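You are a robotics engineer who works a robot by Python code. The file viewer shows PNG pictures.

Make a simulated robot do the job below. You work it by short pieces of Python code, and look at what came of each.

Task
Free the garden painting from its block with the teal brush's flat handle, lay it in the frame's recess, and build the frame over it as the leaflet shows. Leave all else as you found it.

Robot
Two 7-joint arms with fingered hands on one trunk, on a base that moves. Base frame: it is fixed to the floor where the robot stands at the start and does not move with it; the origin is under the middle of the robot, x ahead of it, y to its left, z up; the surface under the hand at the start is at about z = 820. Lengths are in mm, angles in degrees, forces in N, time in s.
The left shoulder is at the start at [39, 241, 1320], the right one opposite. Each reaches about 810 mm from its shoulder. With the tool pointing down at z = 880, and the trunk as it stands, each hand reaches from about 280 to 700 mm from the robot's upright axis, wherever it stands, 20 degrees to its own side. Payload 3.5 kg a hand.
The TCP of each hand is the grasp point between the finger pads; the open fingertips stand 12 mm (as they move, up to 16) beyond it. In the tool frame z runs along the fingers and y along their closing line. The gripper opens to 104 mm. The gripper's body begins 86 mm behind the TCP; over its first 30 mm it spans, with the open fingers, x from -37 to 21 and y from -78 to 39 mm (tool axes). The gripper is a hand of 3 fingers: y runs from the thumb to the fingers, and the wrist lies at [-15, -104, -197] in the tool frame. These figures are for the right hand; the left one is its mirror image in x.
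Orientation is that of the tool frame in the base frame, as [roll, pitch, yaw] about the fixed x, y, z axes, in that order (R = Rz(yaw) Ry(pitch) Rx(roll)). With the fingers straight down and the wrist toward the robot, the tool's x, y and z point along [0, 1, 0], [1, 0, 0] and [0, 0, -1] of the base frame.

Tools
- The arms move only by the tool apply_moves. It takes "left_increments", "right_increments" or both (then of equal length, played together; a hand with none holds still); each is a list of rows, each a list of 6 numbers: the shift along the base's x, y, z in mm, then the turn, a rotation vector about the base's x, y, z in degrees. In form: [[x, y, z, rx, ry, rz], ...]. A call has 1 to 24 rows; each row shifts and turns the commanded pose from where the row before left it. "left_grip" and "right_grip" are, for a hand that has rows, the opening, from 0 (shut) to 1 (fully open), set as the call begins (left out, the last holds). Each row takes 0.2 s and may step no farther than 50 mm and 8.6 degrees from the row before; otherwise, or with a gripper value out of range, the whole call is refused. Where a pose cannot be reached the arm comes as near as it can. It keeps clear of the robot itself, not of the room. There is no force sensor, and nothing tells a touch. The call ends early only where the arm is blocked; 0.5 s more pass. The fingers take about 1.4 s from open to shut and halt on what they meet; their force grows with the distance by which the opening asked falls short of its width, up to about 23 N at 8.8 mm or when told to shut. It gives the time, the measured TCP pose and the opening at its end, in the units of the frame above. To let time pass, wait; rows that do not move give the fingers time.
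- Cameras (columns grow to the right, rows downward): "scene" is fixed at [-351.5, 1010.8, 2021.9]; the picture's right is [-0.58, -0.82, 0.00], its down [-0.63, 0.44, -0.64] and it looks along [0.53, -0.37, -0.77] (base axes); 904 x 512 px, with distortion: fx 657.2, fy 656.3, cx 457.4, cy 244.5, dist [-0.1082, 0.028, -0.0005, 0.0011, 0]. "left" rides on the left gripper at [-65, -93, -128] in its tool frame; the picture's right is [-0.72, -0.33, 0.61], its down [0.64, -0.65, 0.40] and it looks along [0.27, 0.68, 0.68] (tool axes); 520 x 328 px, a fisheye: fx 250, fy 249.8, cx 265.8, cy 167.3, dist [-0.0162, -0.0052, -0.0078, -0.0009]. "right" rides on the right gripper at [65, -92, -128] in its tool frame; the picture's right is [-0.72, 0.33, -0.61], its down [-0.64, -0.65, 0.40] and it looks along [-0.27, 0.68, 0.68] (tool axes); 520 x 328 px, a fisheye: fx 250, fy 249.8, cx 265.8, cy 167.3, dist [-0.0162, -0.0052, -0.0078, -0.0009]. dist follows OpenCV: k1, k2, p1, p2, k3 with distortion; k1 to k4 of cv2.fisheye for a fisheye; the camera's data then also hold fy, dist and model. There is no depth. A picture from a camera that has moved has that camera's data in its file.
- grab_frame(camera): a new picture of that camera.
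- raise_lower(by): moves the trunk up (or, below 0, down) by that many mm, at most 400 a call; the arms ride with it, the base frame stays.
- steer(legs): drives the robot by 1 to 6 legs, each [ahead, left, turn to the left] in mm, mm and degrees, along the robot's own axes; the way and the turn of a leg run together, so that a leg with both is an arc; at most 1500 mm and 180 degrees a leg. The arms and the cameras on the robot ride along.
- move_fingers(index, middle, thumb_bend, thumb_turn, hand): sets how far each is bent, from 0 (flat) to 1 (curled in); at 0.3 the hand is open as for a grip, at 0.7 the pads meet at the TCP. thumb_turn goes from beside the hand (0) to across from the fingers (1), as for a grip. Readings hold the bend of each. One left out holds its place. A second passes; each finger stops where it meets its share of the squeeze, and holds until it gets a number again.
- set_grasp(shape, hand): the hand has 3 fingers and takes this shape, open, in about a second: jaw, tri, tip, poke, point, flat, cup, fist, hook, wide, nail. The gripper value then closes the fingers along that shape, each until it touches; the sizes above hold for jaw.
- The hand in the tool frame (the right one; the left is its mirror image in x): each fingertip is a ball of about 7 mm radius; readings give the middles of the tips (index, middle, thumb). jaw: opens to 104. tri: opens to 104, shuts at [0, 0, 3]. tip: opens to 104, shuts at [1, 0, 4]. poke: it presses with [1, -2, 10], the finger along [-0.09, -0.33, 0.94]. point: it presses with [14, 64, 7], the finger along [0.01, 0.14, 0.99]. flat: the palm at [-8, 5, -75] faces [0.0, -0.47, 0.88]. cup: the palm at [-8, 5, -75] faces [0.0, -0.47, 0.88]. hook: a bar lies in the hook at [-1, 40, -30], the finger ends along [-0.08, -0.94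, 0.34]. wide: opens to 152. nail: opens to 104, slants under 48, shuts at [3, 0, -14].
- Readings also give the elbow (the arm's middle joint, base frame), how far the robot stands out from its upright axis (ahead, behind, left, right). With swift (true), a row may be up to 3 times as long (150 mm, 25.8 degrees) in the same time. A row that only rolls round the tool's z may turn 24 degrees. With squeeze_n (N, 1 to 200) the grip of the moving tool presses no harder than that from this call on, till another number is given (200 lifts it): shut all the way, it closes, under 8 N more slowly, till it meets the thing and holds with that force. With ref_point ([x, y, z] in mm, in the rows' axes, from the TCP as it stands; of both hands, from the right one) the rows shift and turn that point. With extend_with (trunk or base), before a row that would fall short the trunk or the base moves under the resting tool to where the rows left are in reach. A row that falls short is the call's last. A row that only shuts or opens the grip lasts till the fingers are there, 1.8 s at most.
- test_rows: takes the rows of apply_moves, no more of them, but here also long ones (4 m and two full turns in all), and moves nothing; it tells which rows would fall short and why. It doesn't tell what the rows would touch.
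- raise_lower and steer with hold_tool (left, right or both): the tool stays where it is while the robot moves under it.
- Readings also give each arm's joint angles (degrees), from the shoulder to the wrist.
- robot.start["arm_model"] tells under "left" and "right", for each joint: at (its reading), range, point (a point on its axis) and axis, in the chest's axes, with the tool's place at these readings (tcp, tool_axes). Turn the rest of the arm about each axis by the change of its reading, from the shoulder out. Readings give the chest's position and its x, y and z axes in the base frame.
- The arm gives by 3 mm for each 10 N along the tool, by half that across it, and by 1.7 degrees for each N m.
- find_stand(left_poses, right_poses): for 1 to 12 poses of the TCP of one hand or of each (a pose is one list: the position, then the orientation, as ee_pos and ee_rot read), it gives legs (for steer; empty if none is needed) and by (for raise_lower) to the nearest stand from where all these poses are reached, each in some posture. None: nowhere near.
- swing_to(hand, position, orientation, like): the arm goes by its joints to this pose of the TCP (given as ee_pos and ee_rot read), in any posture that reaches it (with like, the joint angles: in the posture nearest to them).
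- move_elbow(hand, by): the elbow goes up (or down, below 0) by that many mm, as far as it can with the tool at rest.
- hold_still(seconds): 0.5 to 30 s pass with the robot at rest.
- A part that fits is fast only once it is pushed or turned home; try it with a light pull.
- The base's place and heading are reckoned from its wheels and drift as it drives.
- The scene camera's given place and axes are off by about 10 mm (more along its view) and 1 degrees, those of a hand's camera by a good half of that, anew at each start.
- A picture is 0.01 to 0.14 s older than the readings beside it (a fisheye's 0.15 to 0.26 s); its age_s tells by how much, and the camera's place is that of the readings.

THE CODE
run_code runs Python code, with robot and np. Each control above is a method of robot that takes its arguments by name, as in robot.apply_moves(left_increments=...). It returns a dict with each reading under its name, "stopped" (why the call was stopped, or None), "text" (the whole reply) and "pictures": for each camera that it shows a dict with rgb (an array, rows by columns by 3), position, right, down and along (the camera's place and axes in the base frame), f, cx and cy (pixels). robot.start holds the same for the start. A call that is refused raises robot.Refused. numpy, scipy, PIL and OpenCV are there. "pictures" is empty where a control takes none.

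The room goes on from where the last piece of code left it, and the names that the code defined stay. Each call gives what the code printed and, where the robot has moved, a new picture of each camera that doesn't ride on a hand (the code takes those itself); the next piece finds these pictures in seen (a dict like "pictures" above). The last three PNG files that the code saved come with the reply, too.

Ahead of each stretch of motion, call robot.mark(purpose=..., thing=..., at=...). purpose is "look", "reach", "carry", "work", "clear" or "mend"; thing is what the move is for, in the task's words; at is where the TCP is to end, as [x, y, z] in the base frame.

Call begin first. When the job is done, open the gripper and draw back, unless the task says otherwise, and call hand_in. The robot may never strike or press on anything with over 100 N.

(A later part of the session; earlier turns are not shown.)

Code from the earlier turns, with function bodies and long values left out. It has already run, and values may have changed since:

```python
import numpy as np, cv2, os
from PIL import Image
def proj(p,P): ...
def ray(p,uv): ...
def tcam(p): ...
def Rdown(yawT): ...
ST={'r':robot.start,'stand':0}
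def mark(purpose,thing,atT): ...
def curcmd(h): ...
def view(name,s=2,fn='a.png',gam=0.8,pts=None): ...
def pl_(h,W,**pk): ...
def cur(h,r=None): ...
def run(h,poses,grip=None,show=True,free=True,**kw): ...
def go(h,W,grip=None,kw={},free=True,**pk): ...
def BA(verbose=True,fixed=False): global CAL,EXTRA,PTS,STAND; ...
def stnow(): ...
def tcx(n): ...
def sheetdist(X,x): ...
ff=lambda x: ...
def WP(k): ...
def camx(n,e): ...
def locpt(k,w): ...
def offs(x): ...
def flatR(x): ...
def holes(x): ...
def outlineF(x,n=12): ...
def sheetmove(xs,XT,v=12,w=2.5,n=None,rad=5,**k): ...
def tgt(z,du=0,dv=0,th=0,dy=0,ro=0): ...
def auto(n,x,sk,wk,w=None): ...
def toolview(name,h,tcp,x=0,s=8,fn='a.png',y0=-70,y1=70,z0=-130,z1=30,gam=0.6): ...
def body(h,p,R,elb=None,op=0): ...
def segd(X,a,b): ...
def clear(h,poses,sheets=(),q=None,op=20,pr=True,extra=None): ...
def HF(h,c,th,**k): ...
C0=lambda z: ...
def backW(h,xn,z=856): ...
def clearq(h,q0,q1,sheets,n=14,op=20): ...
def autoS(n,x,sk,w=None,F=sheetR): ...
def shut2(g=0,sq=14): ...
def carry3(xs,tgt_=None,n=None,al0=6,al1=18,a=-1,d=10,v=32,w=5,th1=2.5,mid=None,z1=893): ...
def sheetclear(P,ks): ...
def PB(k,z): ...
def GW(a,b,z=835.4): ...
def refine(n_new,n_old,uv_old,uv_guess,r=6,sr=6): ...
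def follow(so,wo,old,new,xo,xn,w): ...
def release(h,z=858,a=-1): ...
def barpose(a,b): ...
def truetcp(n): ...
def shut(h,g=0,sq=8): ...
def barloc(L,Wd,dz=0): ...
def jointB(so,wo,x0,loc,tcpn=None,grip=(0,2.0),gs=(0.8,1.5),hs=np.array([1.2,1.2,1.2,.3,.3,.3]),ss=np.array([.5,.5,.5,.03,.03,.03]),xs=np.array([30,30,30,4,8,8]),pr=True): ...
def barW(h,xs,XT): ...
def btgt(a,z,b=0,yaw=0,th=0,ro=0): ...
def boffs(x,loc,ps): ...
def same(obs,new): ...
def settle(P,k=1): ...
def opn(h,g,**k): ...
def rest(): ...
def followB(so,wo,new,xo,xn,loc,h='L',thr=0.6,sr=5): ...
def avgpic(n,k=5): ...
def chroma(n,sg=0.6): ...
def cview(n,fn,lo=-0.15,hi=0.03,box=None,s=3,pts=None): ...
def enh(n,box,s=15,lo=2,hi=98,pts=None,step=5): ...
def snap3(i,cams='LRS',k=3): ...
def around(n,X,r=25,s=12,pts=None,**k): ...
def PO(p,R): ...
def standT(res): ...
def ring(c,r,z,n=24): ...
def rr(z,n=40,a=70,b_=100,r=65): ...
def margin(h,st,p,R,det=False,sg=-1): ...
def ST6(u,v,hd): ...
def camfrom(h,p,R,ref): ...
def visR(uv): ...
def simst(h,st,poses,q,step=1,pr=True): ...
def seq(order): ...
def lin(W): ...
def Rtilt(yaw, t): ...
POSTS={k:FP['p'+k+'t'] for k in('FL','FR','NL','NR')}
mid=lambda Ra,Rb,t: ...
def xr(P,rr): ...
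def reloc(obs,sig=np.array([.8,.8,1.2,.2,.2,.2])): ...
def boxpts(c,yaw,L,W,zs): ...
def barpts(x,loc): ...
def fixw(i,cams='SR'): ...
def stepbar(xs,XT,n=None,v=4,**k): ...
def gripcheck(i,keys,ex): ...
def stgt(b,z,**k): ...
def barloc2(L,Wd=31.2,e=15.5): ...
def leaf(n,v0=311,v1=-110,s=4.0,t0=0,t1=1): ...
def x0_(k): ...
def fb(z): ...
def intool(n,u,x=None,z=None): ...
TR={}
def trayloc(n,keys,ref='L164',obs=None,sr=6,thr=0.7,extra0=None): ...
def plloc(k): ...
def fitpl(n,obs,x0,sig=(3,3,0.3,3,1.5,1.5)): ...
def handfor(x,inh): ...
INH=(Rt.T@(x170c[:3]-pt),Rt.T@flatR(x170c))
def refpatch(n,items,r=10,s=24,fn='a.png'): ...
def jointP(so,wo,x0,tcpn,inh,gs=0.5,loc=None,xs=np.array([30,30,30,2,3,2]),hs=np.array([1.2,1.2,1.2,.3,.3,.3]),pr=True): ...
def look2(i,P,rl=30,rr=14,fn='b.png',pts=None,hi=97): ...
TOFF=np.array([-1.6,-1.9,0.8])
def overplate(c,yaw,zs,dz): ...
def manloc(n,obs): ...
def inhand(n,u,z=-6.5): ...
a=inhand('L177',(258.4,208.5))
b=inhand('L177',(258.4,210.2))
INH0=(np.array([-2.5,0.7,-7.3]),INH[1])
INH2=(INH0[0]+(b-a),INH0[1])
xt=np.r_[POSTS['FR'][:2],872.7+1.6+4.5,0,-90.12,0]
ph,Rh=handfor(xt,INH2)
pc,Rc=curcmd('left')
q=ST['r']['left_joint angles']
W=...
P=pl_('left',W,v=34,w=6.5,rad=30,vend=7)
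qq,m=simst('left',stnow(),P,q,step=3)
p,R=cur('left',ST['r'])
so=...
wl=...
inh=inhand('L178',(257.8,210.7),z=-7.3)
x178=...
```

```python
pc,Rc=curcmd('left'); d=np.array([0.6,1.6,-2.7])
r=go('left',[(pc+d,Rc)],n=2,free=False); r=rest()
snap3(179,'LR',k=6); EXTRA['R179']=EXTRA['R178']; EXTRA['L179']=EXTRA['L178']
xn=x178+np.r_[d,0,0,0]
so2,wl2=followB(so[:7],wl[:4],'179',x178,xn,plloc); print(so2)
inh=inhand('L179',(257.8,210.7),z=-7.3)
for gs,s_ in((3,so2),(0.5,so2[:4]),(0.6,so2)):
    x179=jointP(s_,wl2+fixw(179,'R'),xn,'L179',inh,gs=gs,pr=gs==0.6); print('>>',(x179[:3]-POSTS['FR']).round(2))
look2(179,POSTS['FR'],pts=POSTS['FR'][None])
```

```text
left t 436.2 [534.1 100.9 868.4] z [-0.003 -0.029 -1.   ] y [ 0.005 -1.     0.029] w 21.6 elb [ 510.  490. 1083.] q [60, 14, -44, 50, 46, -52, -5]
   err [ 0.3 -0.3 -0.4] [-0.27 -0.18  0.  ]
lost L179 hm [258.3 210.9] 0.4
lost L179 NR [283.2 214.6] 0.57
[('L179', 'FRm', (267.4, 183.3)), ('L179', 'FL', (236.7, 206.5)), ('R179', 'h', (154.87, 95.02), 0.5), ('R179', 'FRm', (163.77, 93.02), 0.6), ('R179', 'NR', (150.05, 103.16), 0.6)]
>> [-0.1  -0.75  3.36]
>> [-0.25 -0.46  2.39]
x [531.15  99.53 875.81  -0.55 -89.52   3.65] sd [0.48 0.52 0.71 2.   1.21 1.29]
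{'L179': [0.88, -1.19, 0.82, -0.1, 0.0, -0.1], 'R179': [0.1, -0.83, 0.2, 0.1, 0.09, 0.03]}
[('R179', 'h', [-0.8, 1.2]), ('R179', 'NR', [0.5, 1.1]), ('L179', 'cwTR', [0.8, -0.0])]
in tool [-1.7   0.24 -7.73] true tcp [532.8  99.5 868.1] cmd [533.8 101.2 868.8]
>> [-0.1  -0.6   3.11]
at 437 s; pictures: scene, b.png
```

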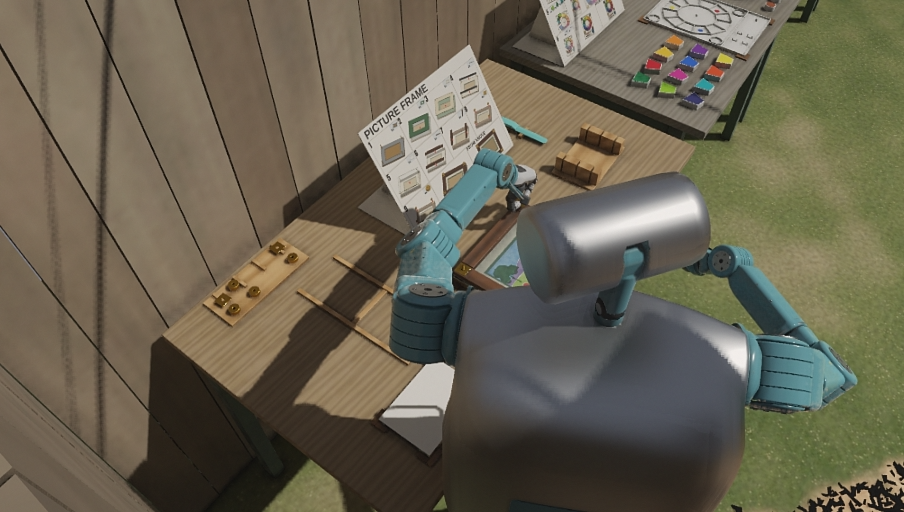

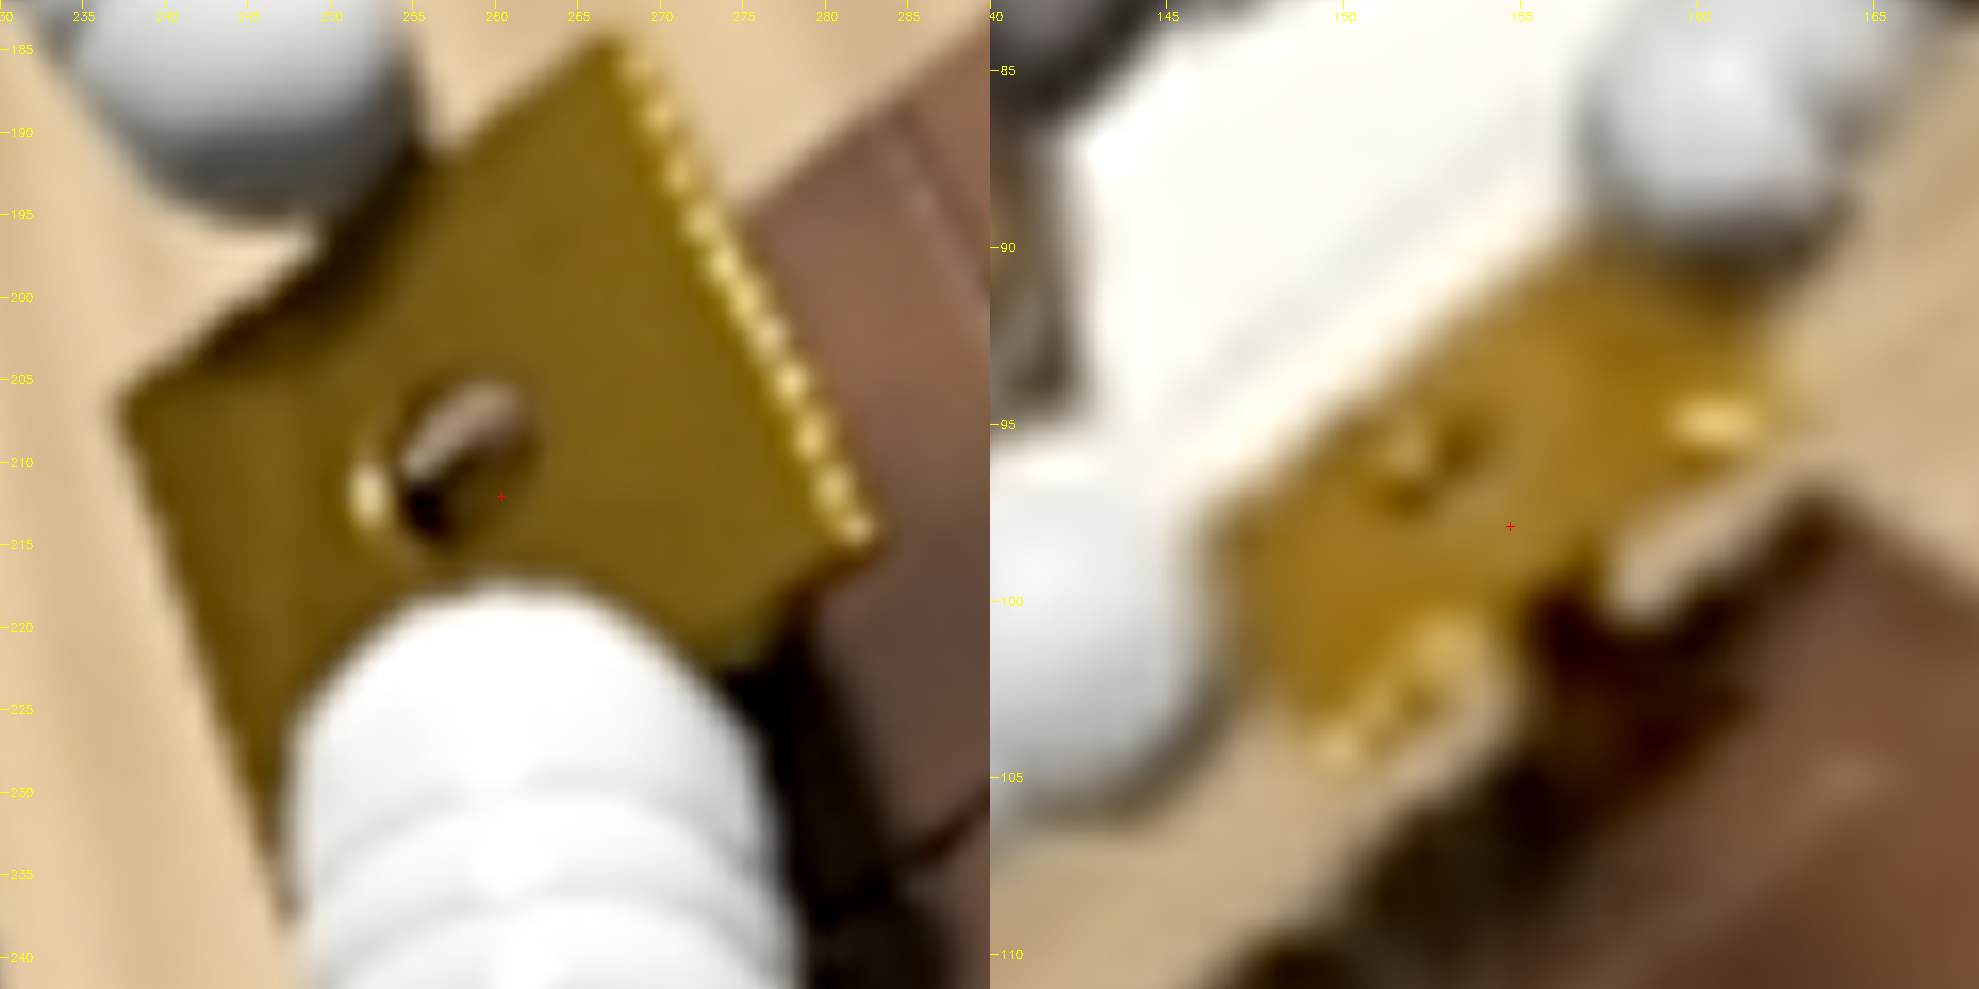

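```python
pc,Rc=curcmd('left'); d=np.array([0.1,0.4,0]); e0=cur('left')[0]-pc
r=run('left',[(pc+d+[0,0,z],Rc) for z in (-0.8,-2.3,-4.5,-7.5)],free=False); r=rest(); print(r['left_fingertips'],r['left_grip_width'],(cur('left')[0]-curcmd('left')[0]-e0).round(2))
snap3(180,'LR',k=6); EXTRA['R180']=EXTRA['R179']; EXTRA['L180']=EXTRA['L179']
look2(180,POSTS['FR'],pts=POSTS['FR'][None])
```

```text
left t 437.8 [533.3 100.8 860.7] z [-0.005 -0.028 -1.   ] y [ 0.004 -1.     0.028] w 21.6 elb [ 503.  485. 1085.] q [60, 14, -44, 49, 46, -50, -6]
   err [-0.6 -0.8 -0.6] [-0.22 -0.11 -0.02]
[[-3.4, 18.4, -13.0], [9.4, -2.8, -57.4], [-2.1, -20.0, -14.8]] 21.6 [-0.57 -0.51 -0.04]
at 438 s; pictures: scene, b.png
```

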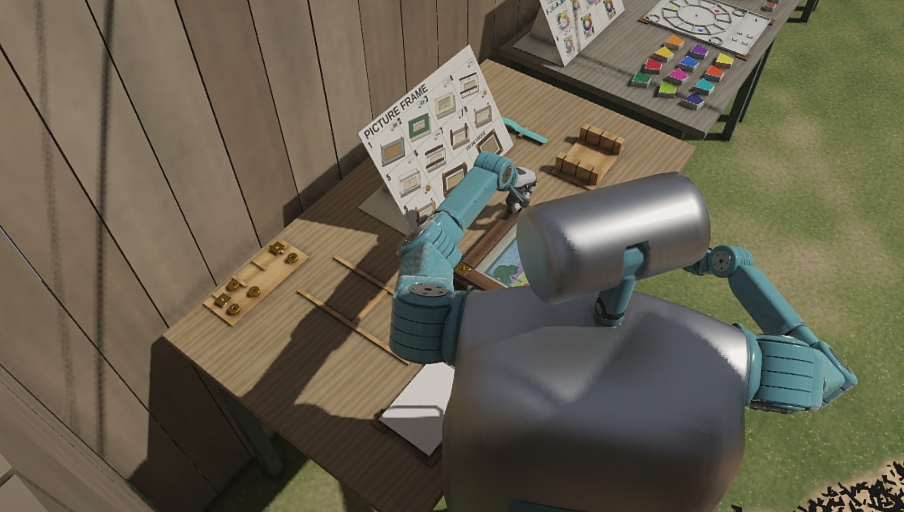

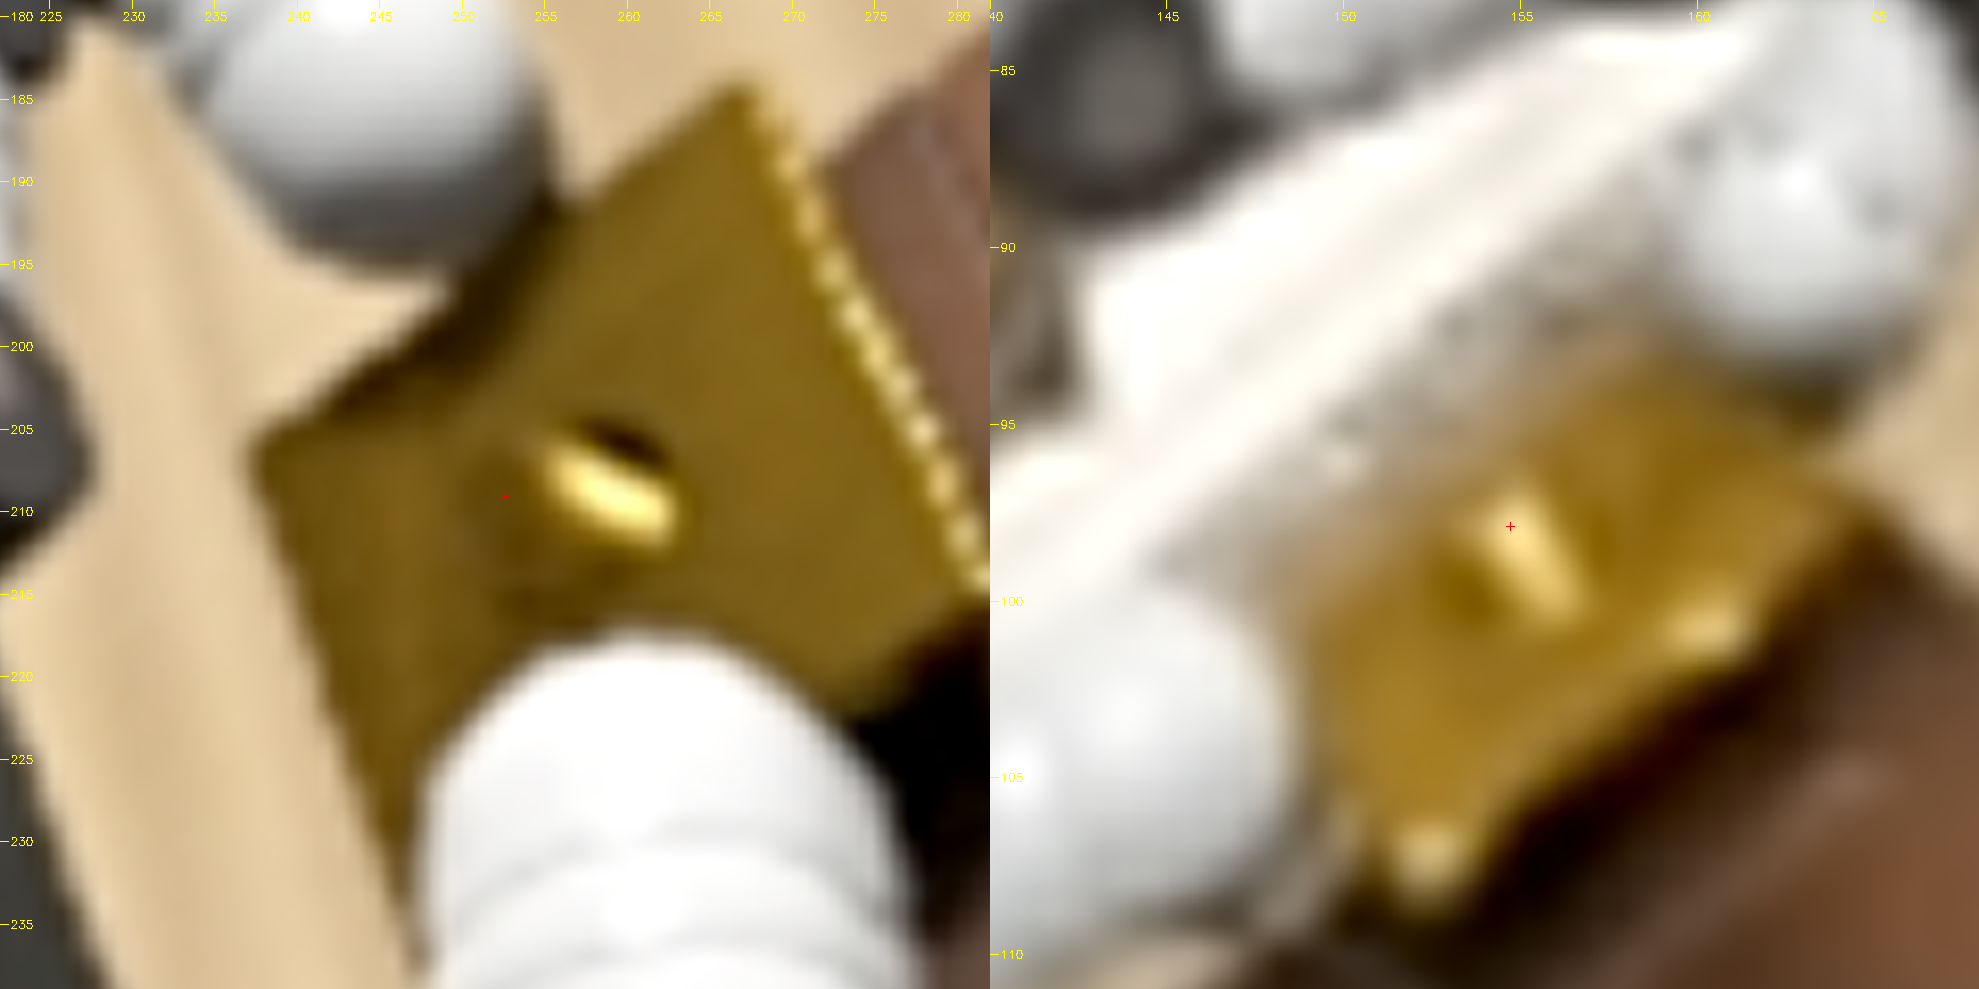

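```python
pc,Rc=curcmd('left')
r=run('left',[(pc+[0,0,z],Rc) for z in (-3.8,-7.6,-10.0)],free=False); print((cur('left')[0]-curcmd('left')[0]-e0).round(2))
mark('clear','corner plate',tuple(pc+[0,0,30]))
r=opn('left',0.2725)
snap3(181,'LR',k=6); EXTRA['R181']=EXTRA['R179']; EXTRA['L181']=EXTRA['L179']
look2(181,POSTS['FR']-[0,0,12],rl=40,rr=18)
pg,Rg=overplate((932.3,529.2),0,836.4,0); pg=pg+[-0.5,0,0]; print(pg)
pc,Rc=curcmd('left'); q=ST['r']['left_joint angles']
W=[(pc+[0,0,42],Rc),((545,230,898),Rdown(-78)),((615,375,898),Rdown(-48)),((780,470,892),Rdown(-10)),(pg-TOFF+[0,0,40],Rg),(pg-TOFF+[0,0,6],Rg)]
P=pl_('left',W,rad=24,vend=8); print(len(P)); qq,m=simst('left',stnow(),P,q,step=3); print(m)
```

```text
left t 439.4 [533.8 101.6 851.3] z [-0.004 -0.029 -1.   ] y [ 0.005 -1.     0.029] w 21.6 elb [ 505.  486. 1081.] q [59, 13, -44, 47, 46, -49, -7]
   err [-0.1 -0.  -0. ] [-0.28 -0.17  0.  ]
[-0.39  0.29  0.25]
left t 440.7 [534.  101.6 850.8] z [-0.004 -0.028 -1.   ] y [ 0.005 -1.     0.028] w 28.5 elb [ 505.  486. 1081.] q [59, 13, -44, 47, 46, -49, -7]
  tips [[-2.1, 21.8, -13.0], [9.2, -4.0, -53.4], [-1.6, -21.9, -14.7]]
[931.69381222 531.2        830.59468271]
22
   [534. 102. 872.] [60, 15, -44, 51, 46, -53, -5] sw 45 td 228 e 0.0 elb [ 510.  487. 1084.] wr [ 550.  211. 1067.]
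   [543. 211. 897.] [45, 34, -41, 92, 37, -67, 21] sw 52 td 264 e 0.0 elb [ 566.  593. 1053.] wr [ 540.  318. 1094.]
   [589. 320. 898.] [28, 49, -33, 113, 28, -74, 45] sw 59 td 271 e 0.0 elb [ 590.  692. 1058.] wr [ 548.  418. 1095.]
   [662. 402. 896.] [14, 60, -21, 117, 26, -76, 64] sw 68 td 291 e 0.0 elb [ 602.  757. 1089.] wr [ 588.  477. 1094.]
   [759. 458. 893.] [10, 64, -13, 106, 28, -77, 74] sw 72 td 332 e 0.0 elb [ 608.  773. 1107.] wr [ 662.  499. 1090.]
   [868. 506. 879.] [15, 64, -12, 83, 30, -67, 67] sw 70 td 345 e 0.1 elb [ 612.  763. 1111.] wr [ 762.  529. 1075.]
   [933. 533. 858.] [26, 59, -15, 60, 29, -58, 57] sw 64 td 334 e 0.0 elb [ 615.  728. 1101.] wr [ 823.  548. 1052.]
   [933. 533. 836.] [27, 57, -16, 56, 28, -55, 57] sw 63 td 327 e 0.1 elb [ 611.  719. 1092.] wr [ 824.  548. 1030.]
[ 25.  53.  51. 228. -15.  -0.]
at 441 s; pictures: scene, b.png
```

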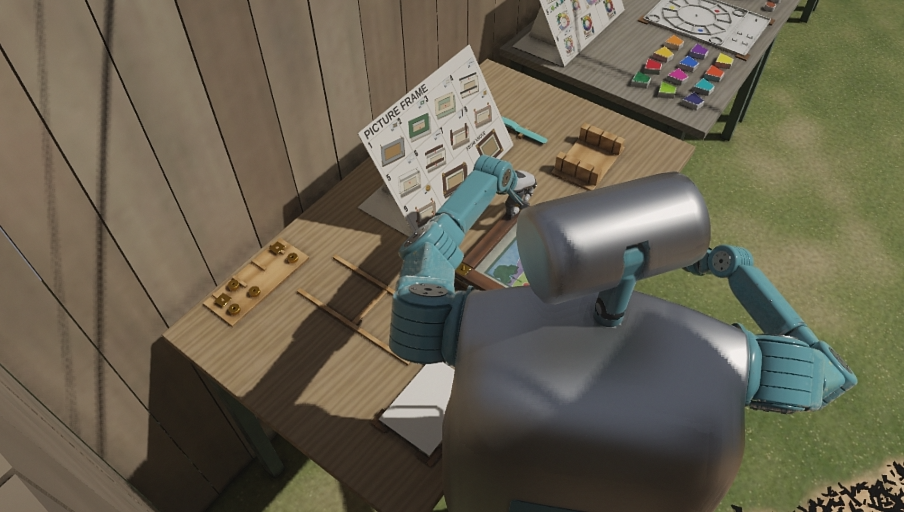

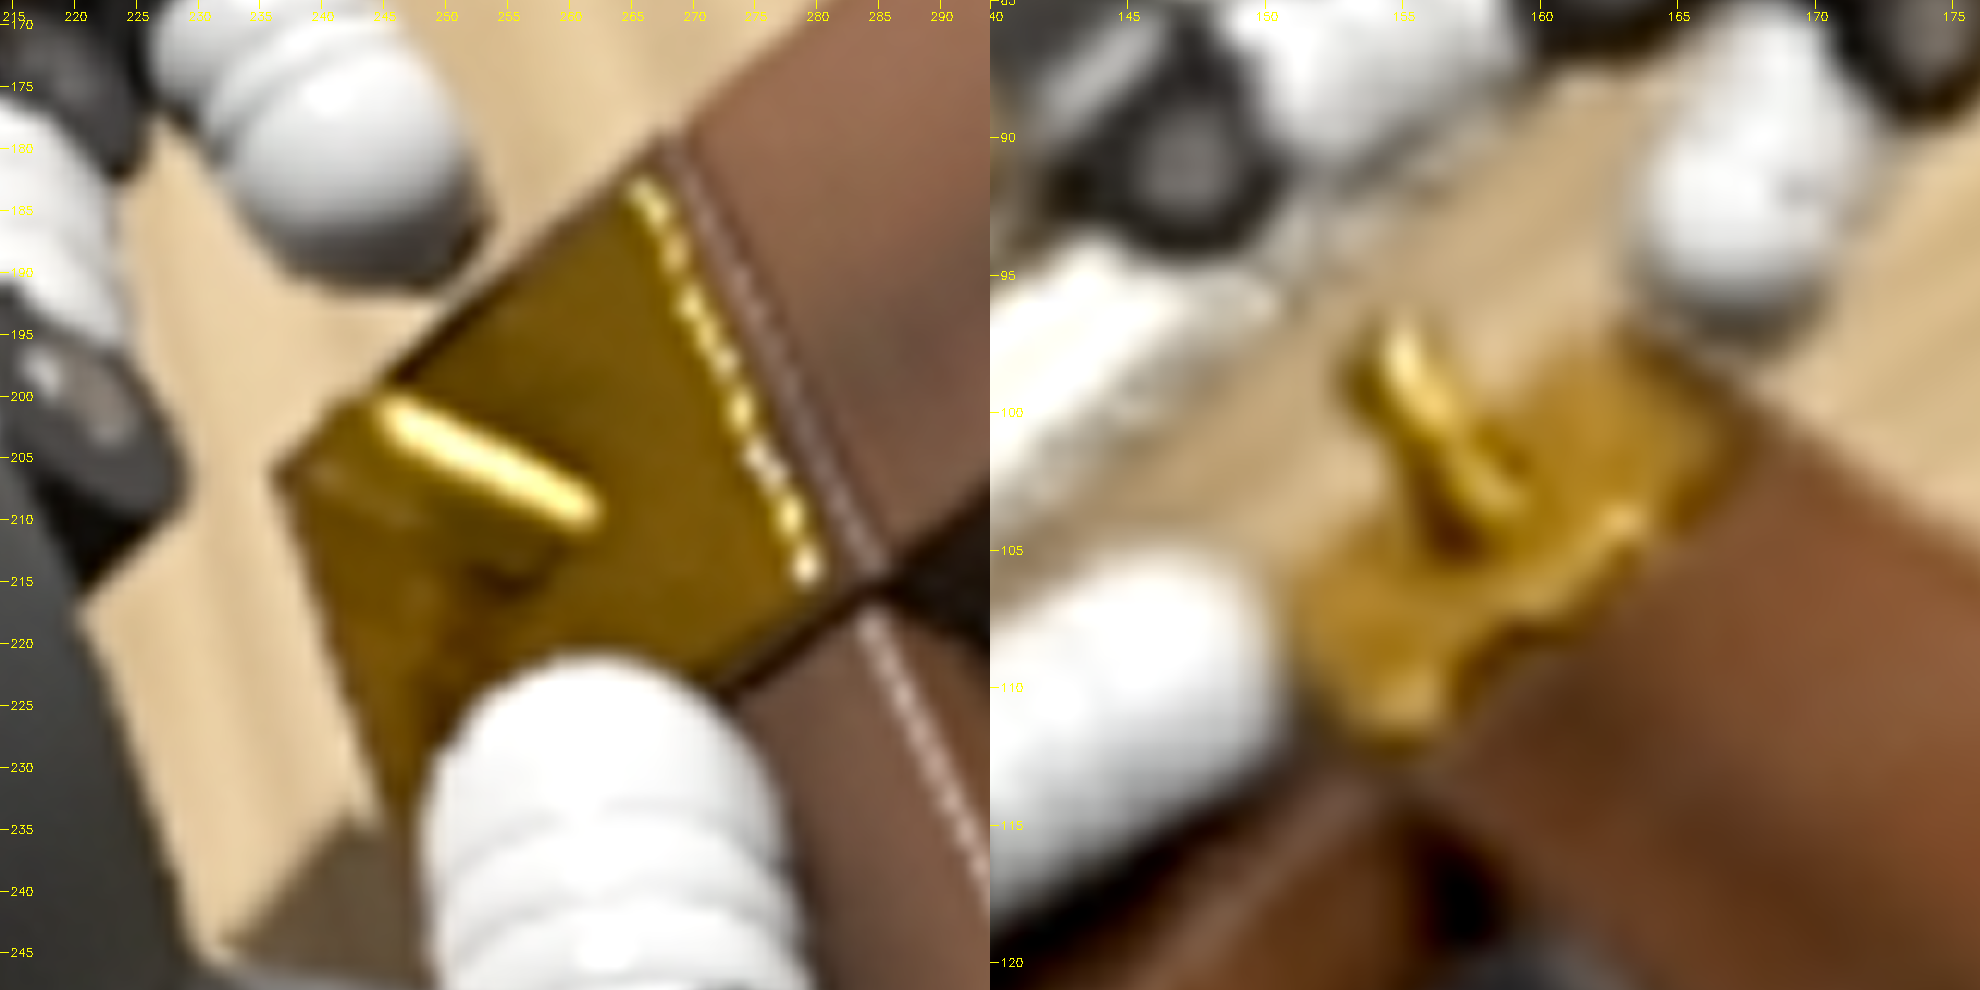

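```python
mark('reach','corner plate',tuple(pg))
r=run('left',P); r=rest(); print(r['left_fingertips'],r['left_grip_width'])
snap3(182,'L',k=6); view('L182',s=3,fn='a.png'); Image.fromarray(enh('L182',(222,150,332,270),s=15,lo=1,hi=95)).save('b.png')
EXTRA['L182']=EXTRA['L170']
for k in ['tFR','tNR','P1','P1FR','P1FL','P1NR','P1NL','N4','rg1NR']: print(k,proj(tcx('L182'),TR[k])[0].round(1),end=' ')
```

```text
left t 445.5 [933.5 533.7 835.2] z [ 0.03   0.002 -1.   ] y [1.   0.   0.03] w 28.8 elb [ 609.  718. 1095.] q [27, 57, -17, 56, 28, -55, 57]
   err [ 0.3  1.  -0.9] [ 0.15 -0.31  0.02]
[[-2.6, 20.2, -14.1], [8.6, -3.5, -46.8], [-1.6, -21.9, -14.7]] 28.8
tFR [291.3 162.1] tNR [361.8 286.3] P1 [264.1 209.1] P1FR [272.2 182.2] P1FL [243.7 206.5] P1NR [286.7 212.5] P1NL [254.7 237.6] N4 [289.1 278.6] rg1NR [281.2 233.1]
at 446 s; pictures: scene, a.png, b.png
```

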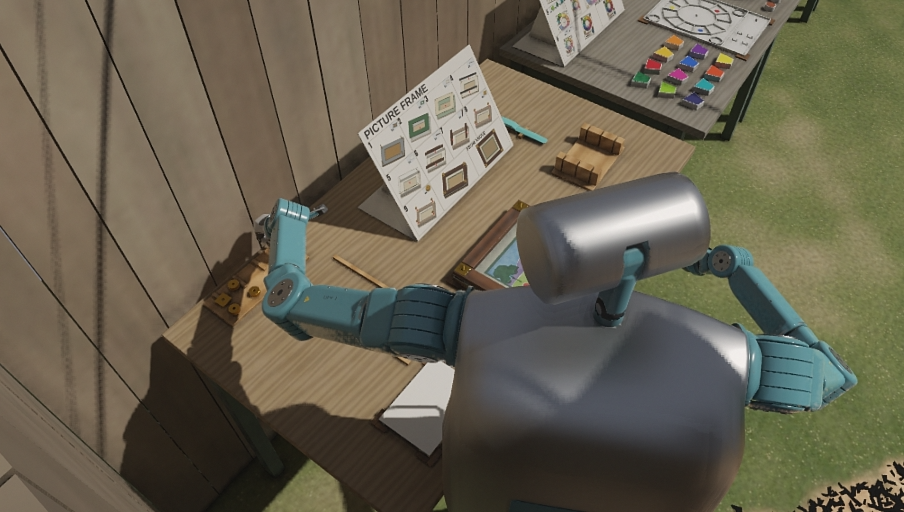

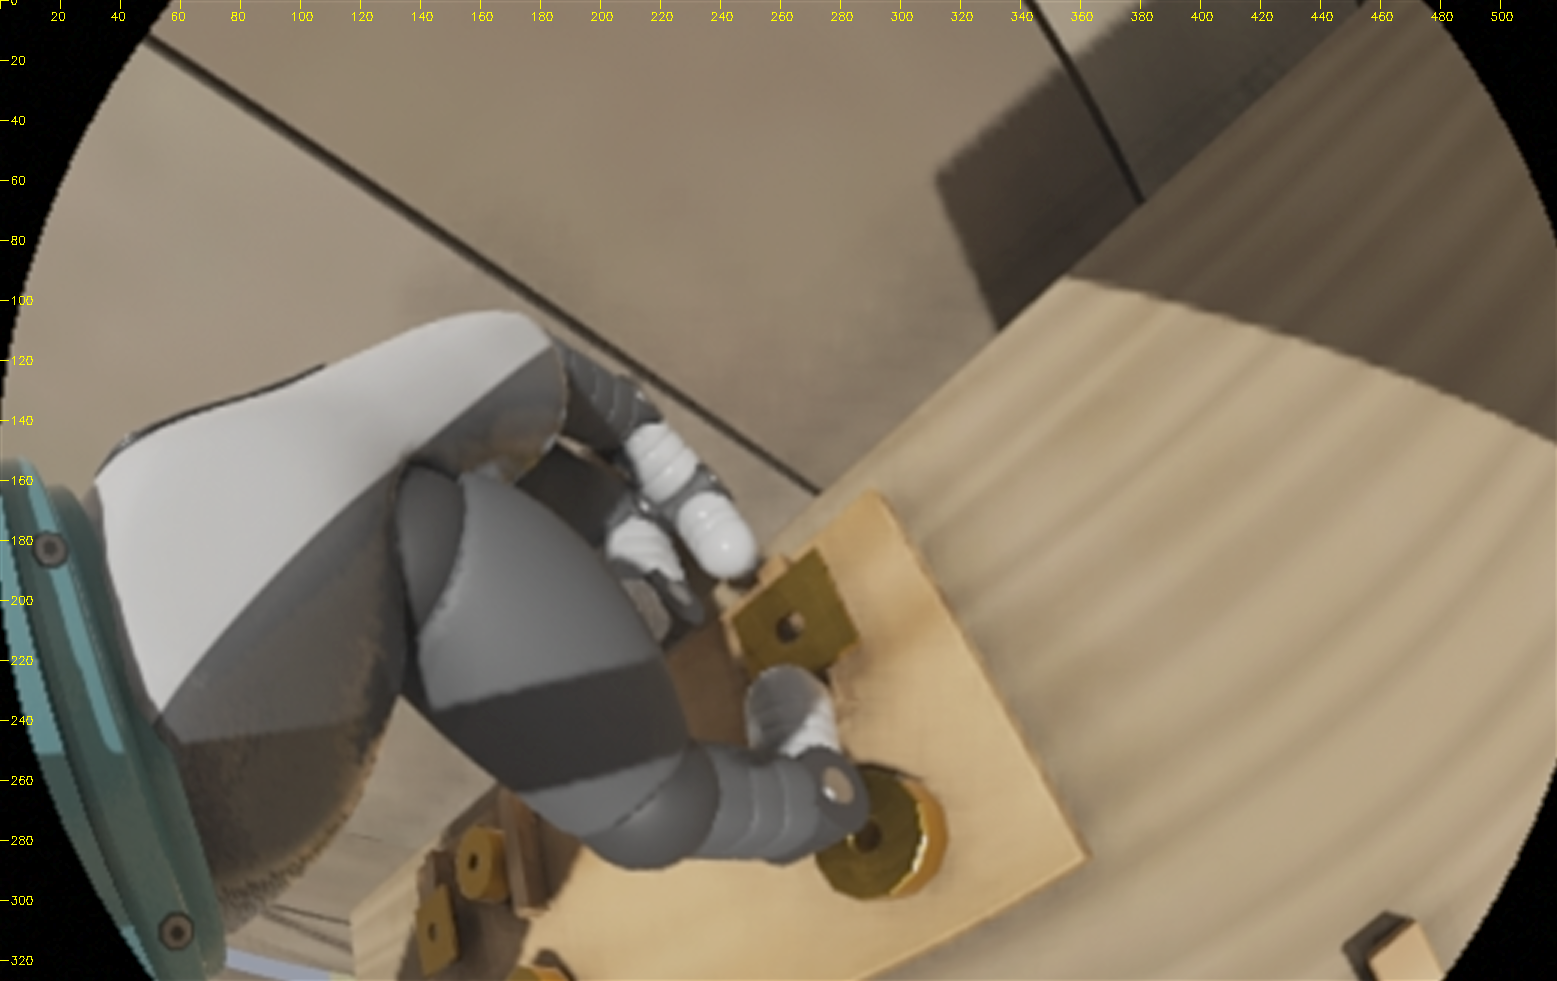

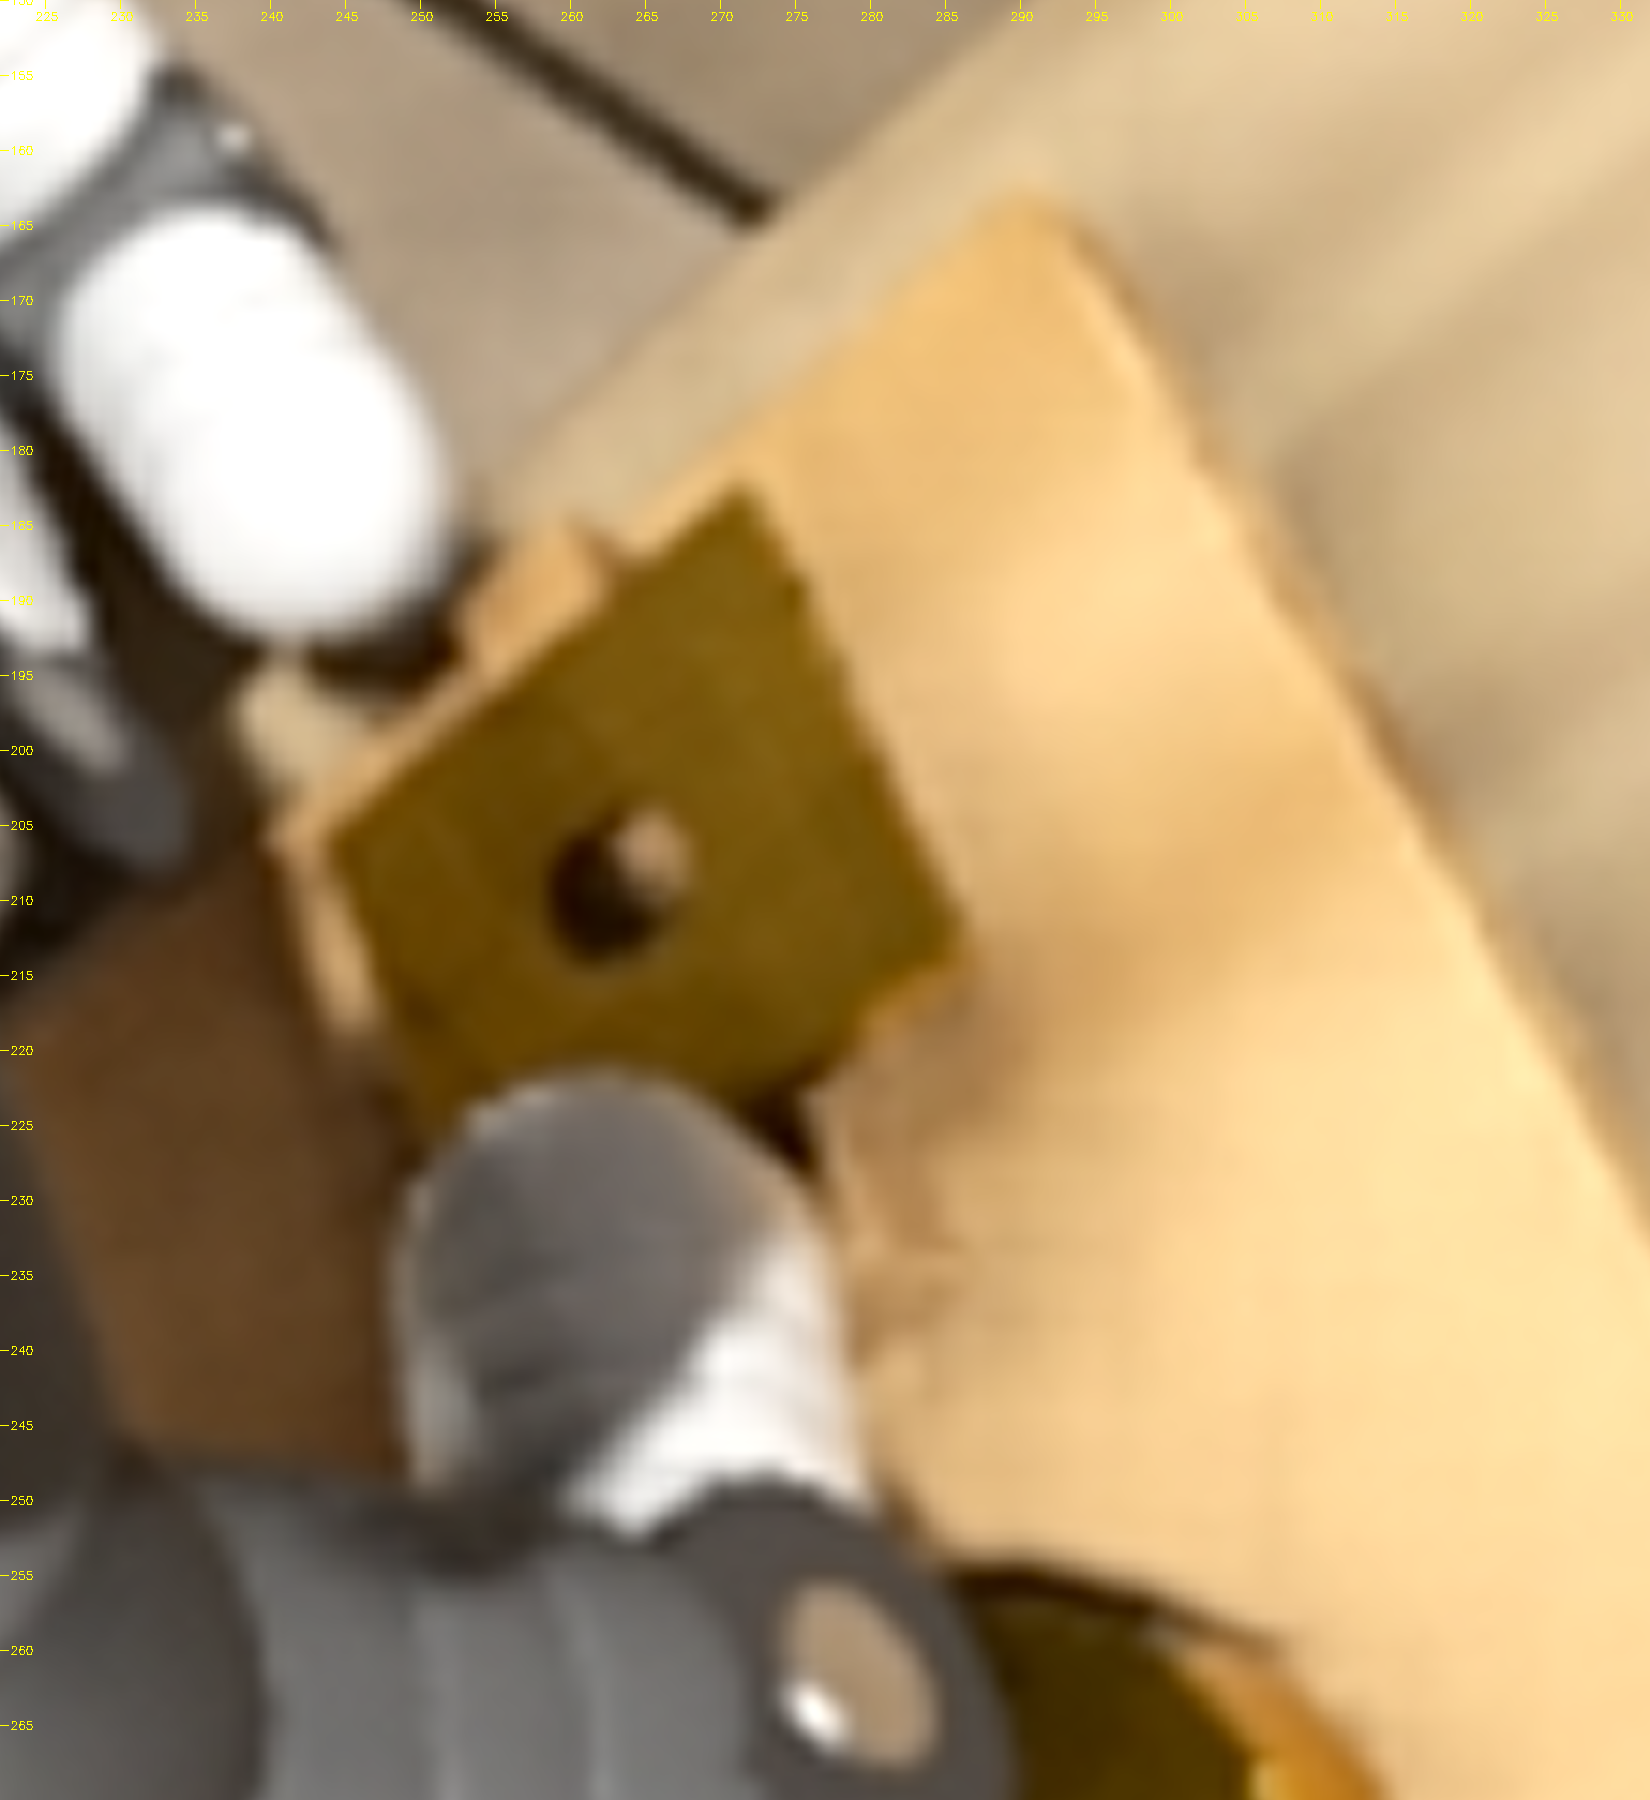

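```python
pt,Rt=manloc('L182',{'tFR':(290.7,162.2),'tNR':(362,286.3),'P1':(263.5,209.1),'P1FR':(271.6,181.8),'P1FL':(243.3,206.2),'P1NR':(287,212.6)})
def pickplate(i,pg,pt,dest,press=2.6):
    global e0
    d=pg-pt; print('d',d.round(2))
    if np.abs(d[:2]).max()>2.5: return
    pc,Rc=curcmd('left'); e0=cur('left')[0]-pc
    r=run('left',[(pc+[d[0],d[1],d[2]*0.5],Rc),(pc+d+[0,0,-0.5],Rc),(pc+d+[0,0,-press],Rc)],free=False); e=cur('left')[0]-curcmd('left')[0]-e0; print('contact',e.round(2))
    snap3(i,'L',k=4); a=enh('L%d'%i,(222,165,302,255),s=12,lo=1,hi=90)
    if not 1.0<e[2]<4.2: Image.fromarray(a).save('b.png'); return
    r=shut('left',0,5); print(r['left_grip_width'])
    if 19<r['left_grip_width']<26:
        mark('carry','corner plate',tuple(dest))
        pc,Rc=curcmd('left')
        r=run('left',[(pc+[0,0,z],Rc) for z in (4,11,19)],free=False); r=rest(); print(r['left_fingertips'],r['left_grip_width'])
    snap3(i+1,'L',k=6); Image.fromarray(np.hstack([a,enh('L%d'%(i+1),(222,165,302,255),s=12,lo=1,hi=90)])).save('b.png')
pickplate(183,pg+[0.2,0,0],pt,POSTS['NR']+[0,0,-21])
```

```text
L182 extra [ 1.11  0.14 -2.39  0.06 -0.23  0.05] res 0.61
true [931.1 531.9 835.7] cmd [933.4 533.3 835.6] off [-2.2 -1.4  0.1] rot [-0.13  0.04  0.02]
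d [ 0.75 -0.7  -5.15]
left t 446.9 [934.9 532.8 829.8] z [ 0.031 -0.    -1.   ] y [1.    0.002 0.031] w 28.9 elb [ 611.  715. 1092.] q [28, 56, -17, 54, 27, -54, 57]
   err [0.8 0.3 1.9] [-0.04 -0.22  0.09]
contact [ 0.53 -0.08  2.12]
left t 448.0 [934.2 532.9 829. ] z [ 0.029  0.    -1.   ] y [ 1.    -0.     0.029] w 18.9 elb [ 611.  715. 1091.] q [28, 56, -17, 54, 27, -54, 57]
  tips [[-2.9, 14.5, -14.4], [8.6, -3.8, -52.3], [-2.4, -17.2, -16.3]]
18.9
at 449 s; pictures: scene, b.png
```

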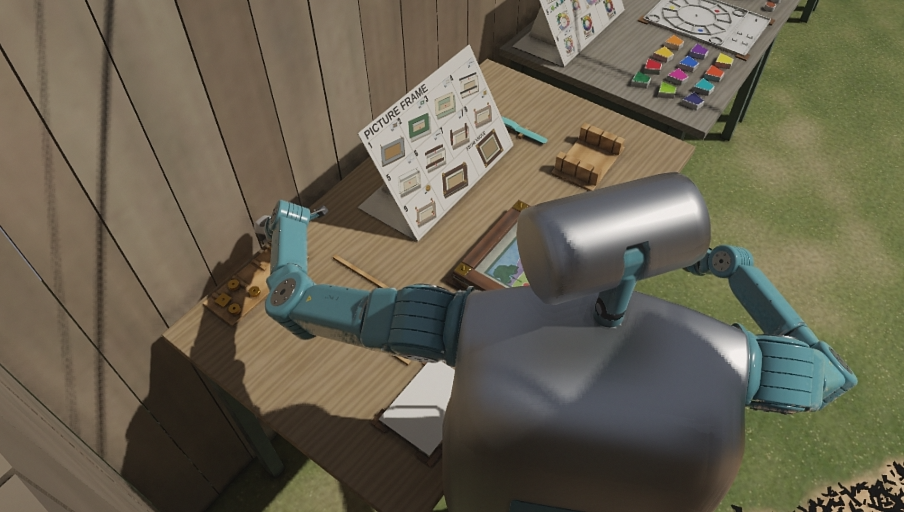

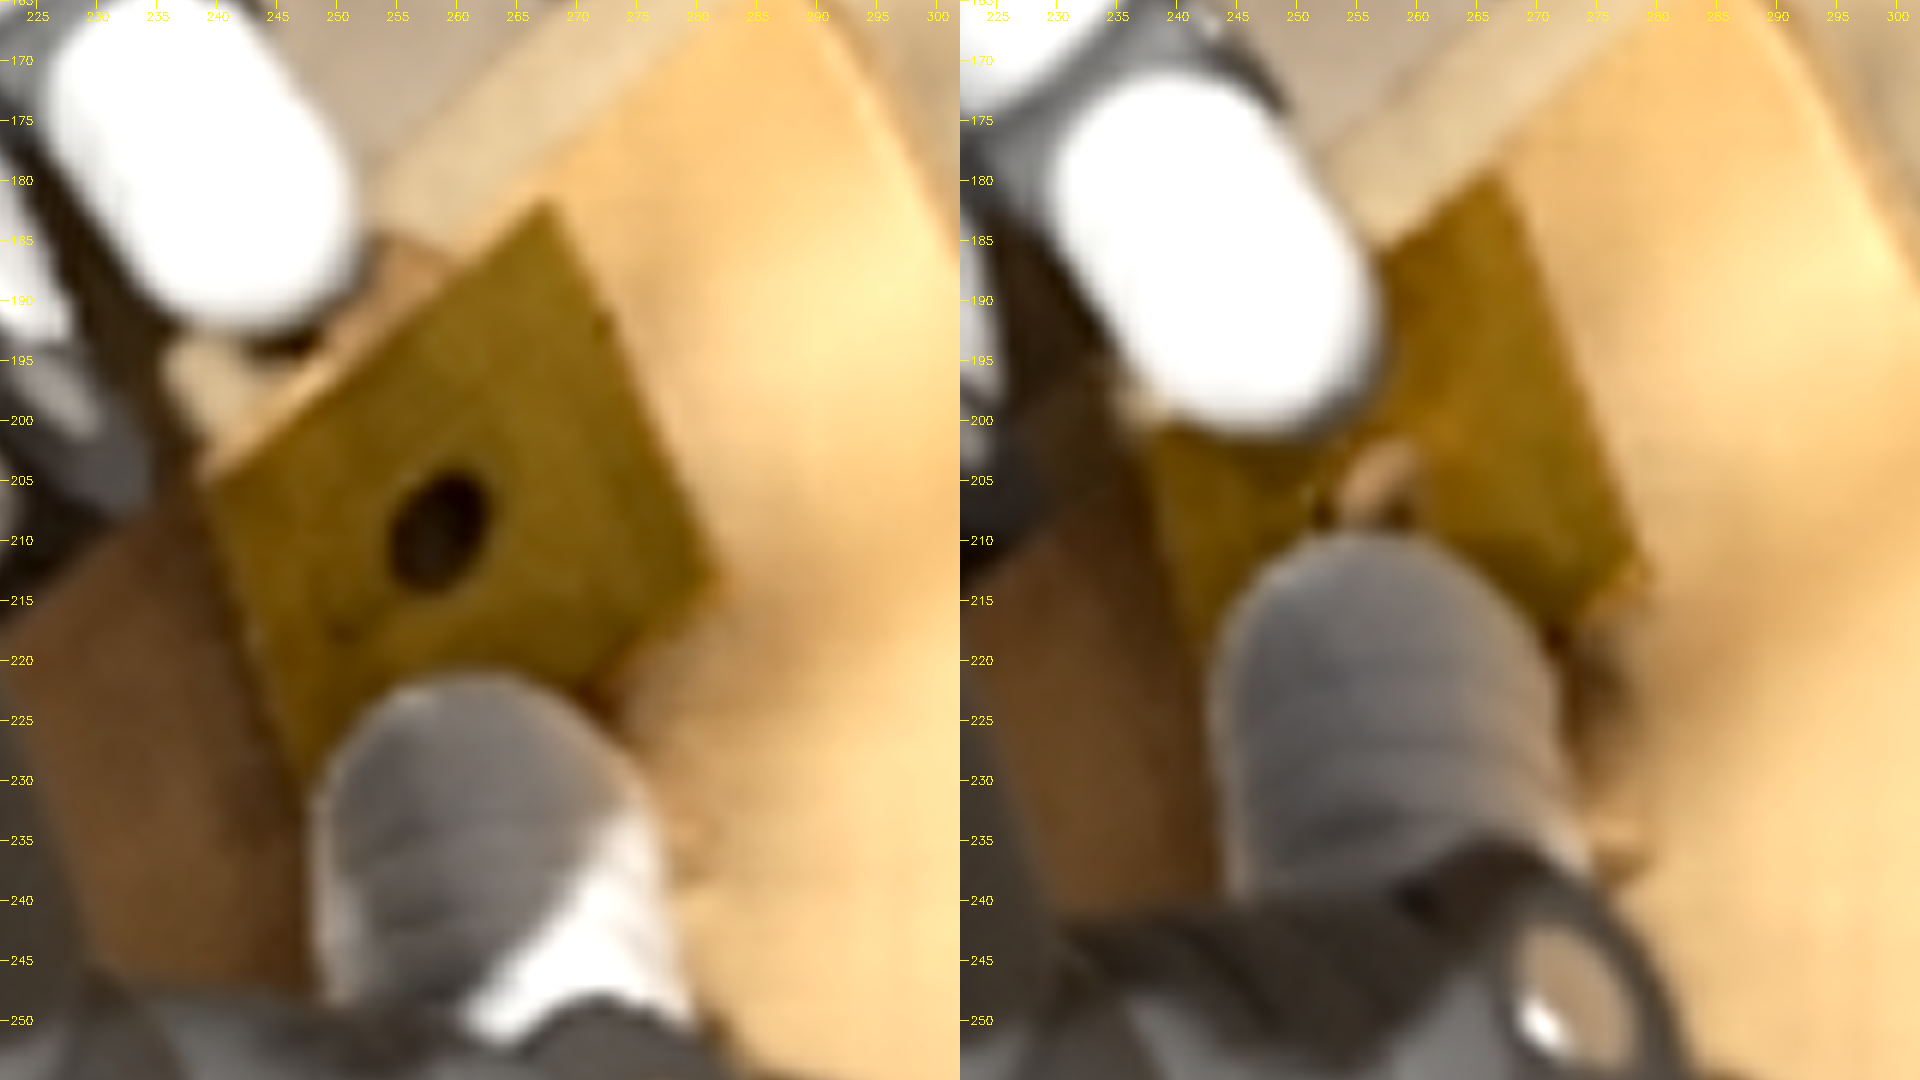

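```python
r=rest(); print(r['left_fingertips'],r['left_grip_width']); snap3(185,'L',k=6)
Image.fromarray(enh('L185',(222,150,372,310),s=12,lo=1,hi=97)).save('a.png')
for n in ('L183','L185'):
    EXTRA[n]=EXTRA['L182']; O=[]
    for k,u in {'tFR':(290.7,162.2),'tNR':(362,286.3),'N4':(289.5,278.3)}.items():
        g=proj(tcx(n),TR[k])[0]; uv,sc=refine(n,'L182',u,g,r=6,sr=5); print(n,k,u,uv,g.round(1),round(sc,2))
    for u in [(273,165),(311,58),(355,92),(478,311),(158,288),(144,310),(173,304)]:
        uv,sc=refine(n,'L182',u,u,r=6,sr=8); print('   ',u,np.round(np.array(uv)-u,2),round(sc,2))
    print(n,tcam(n)['position']-tcam('L182')['position'])
```

```text
[[-4.3, 8.6, -15.3], [9.5, -1.3, -57.5], [-2.0, -11.0, -17.1]] 8.4
L183 tFR (290.7, 162.2) (287.38, 161.44) [286.9 160.7] 0.97
L183 tNR (362, 286.3) (359.46, 289.13) [359.  289.6] 0.98
L183 N4 (289.5, 278.3) (283.27, 280.7) [283.3 281.2] 0.86
    (273, 165) [-3.25 -1.  ] 0.99
    (311, 58) [-3. -3.] 0.99
    (355, 92) [-1.5 -2.5] 1.0
    (478, 311) [0.5 3.5] 0.98
    (158, 288) [-4.25  0.75] 0.96
    (144, 310) [-3.75  1.75] 0.8
    (173, 304) [-3.    1.25] 0.87
L183 [ 1.35544794 -0.64733394 -5.37923841]
L185 tFR (290.7, 162.2) (285.51, 160.71) [284.8 160.2] 0.96
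L185 tNR (362, 286.3) (357.77, 289.46) [356.5 289.2] 0.98
L185 N4 (289.5, 278.3) (280.53, 281.36) [280.5 280.6] 0.73
    (273, 165) [-5.  -1.5] 0.99
    (311, 58) [-4.25 -3.75] 1.0
    (355, 92) [-3.25 -3.  ] 0.99
    (478, 311) [0.  4.5] 0.99
    (158, 288) [-6.   0.5] 0.97
    (144, 310) [-5.25  2.25] 0.7
    (173, 304) [ 6.75 -7.25] 0.8
L185 [ 0.35271042 -1.31093956 -6.70131637]
at 449 s; pictures: scene, a.png
```

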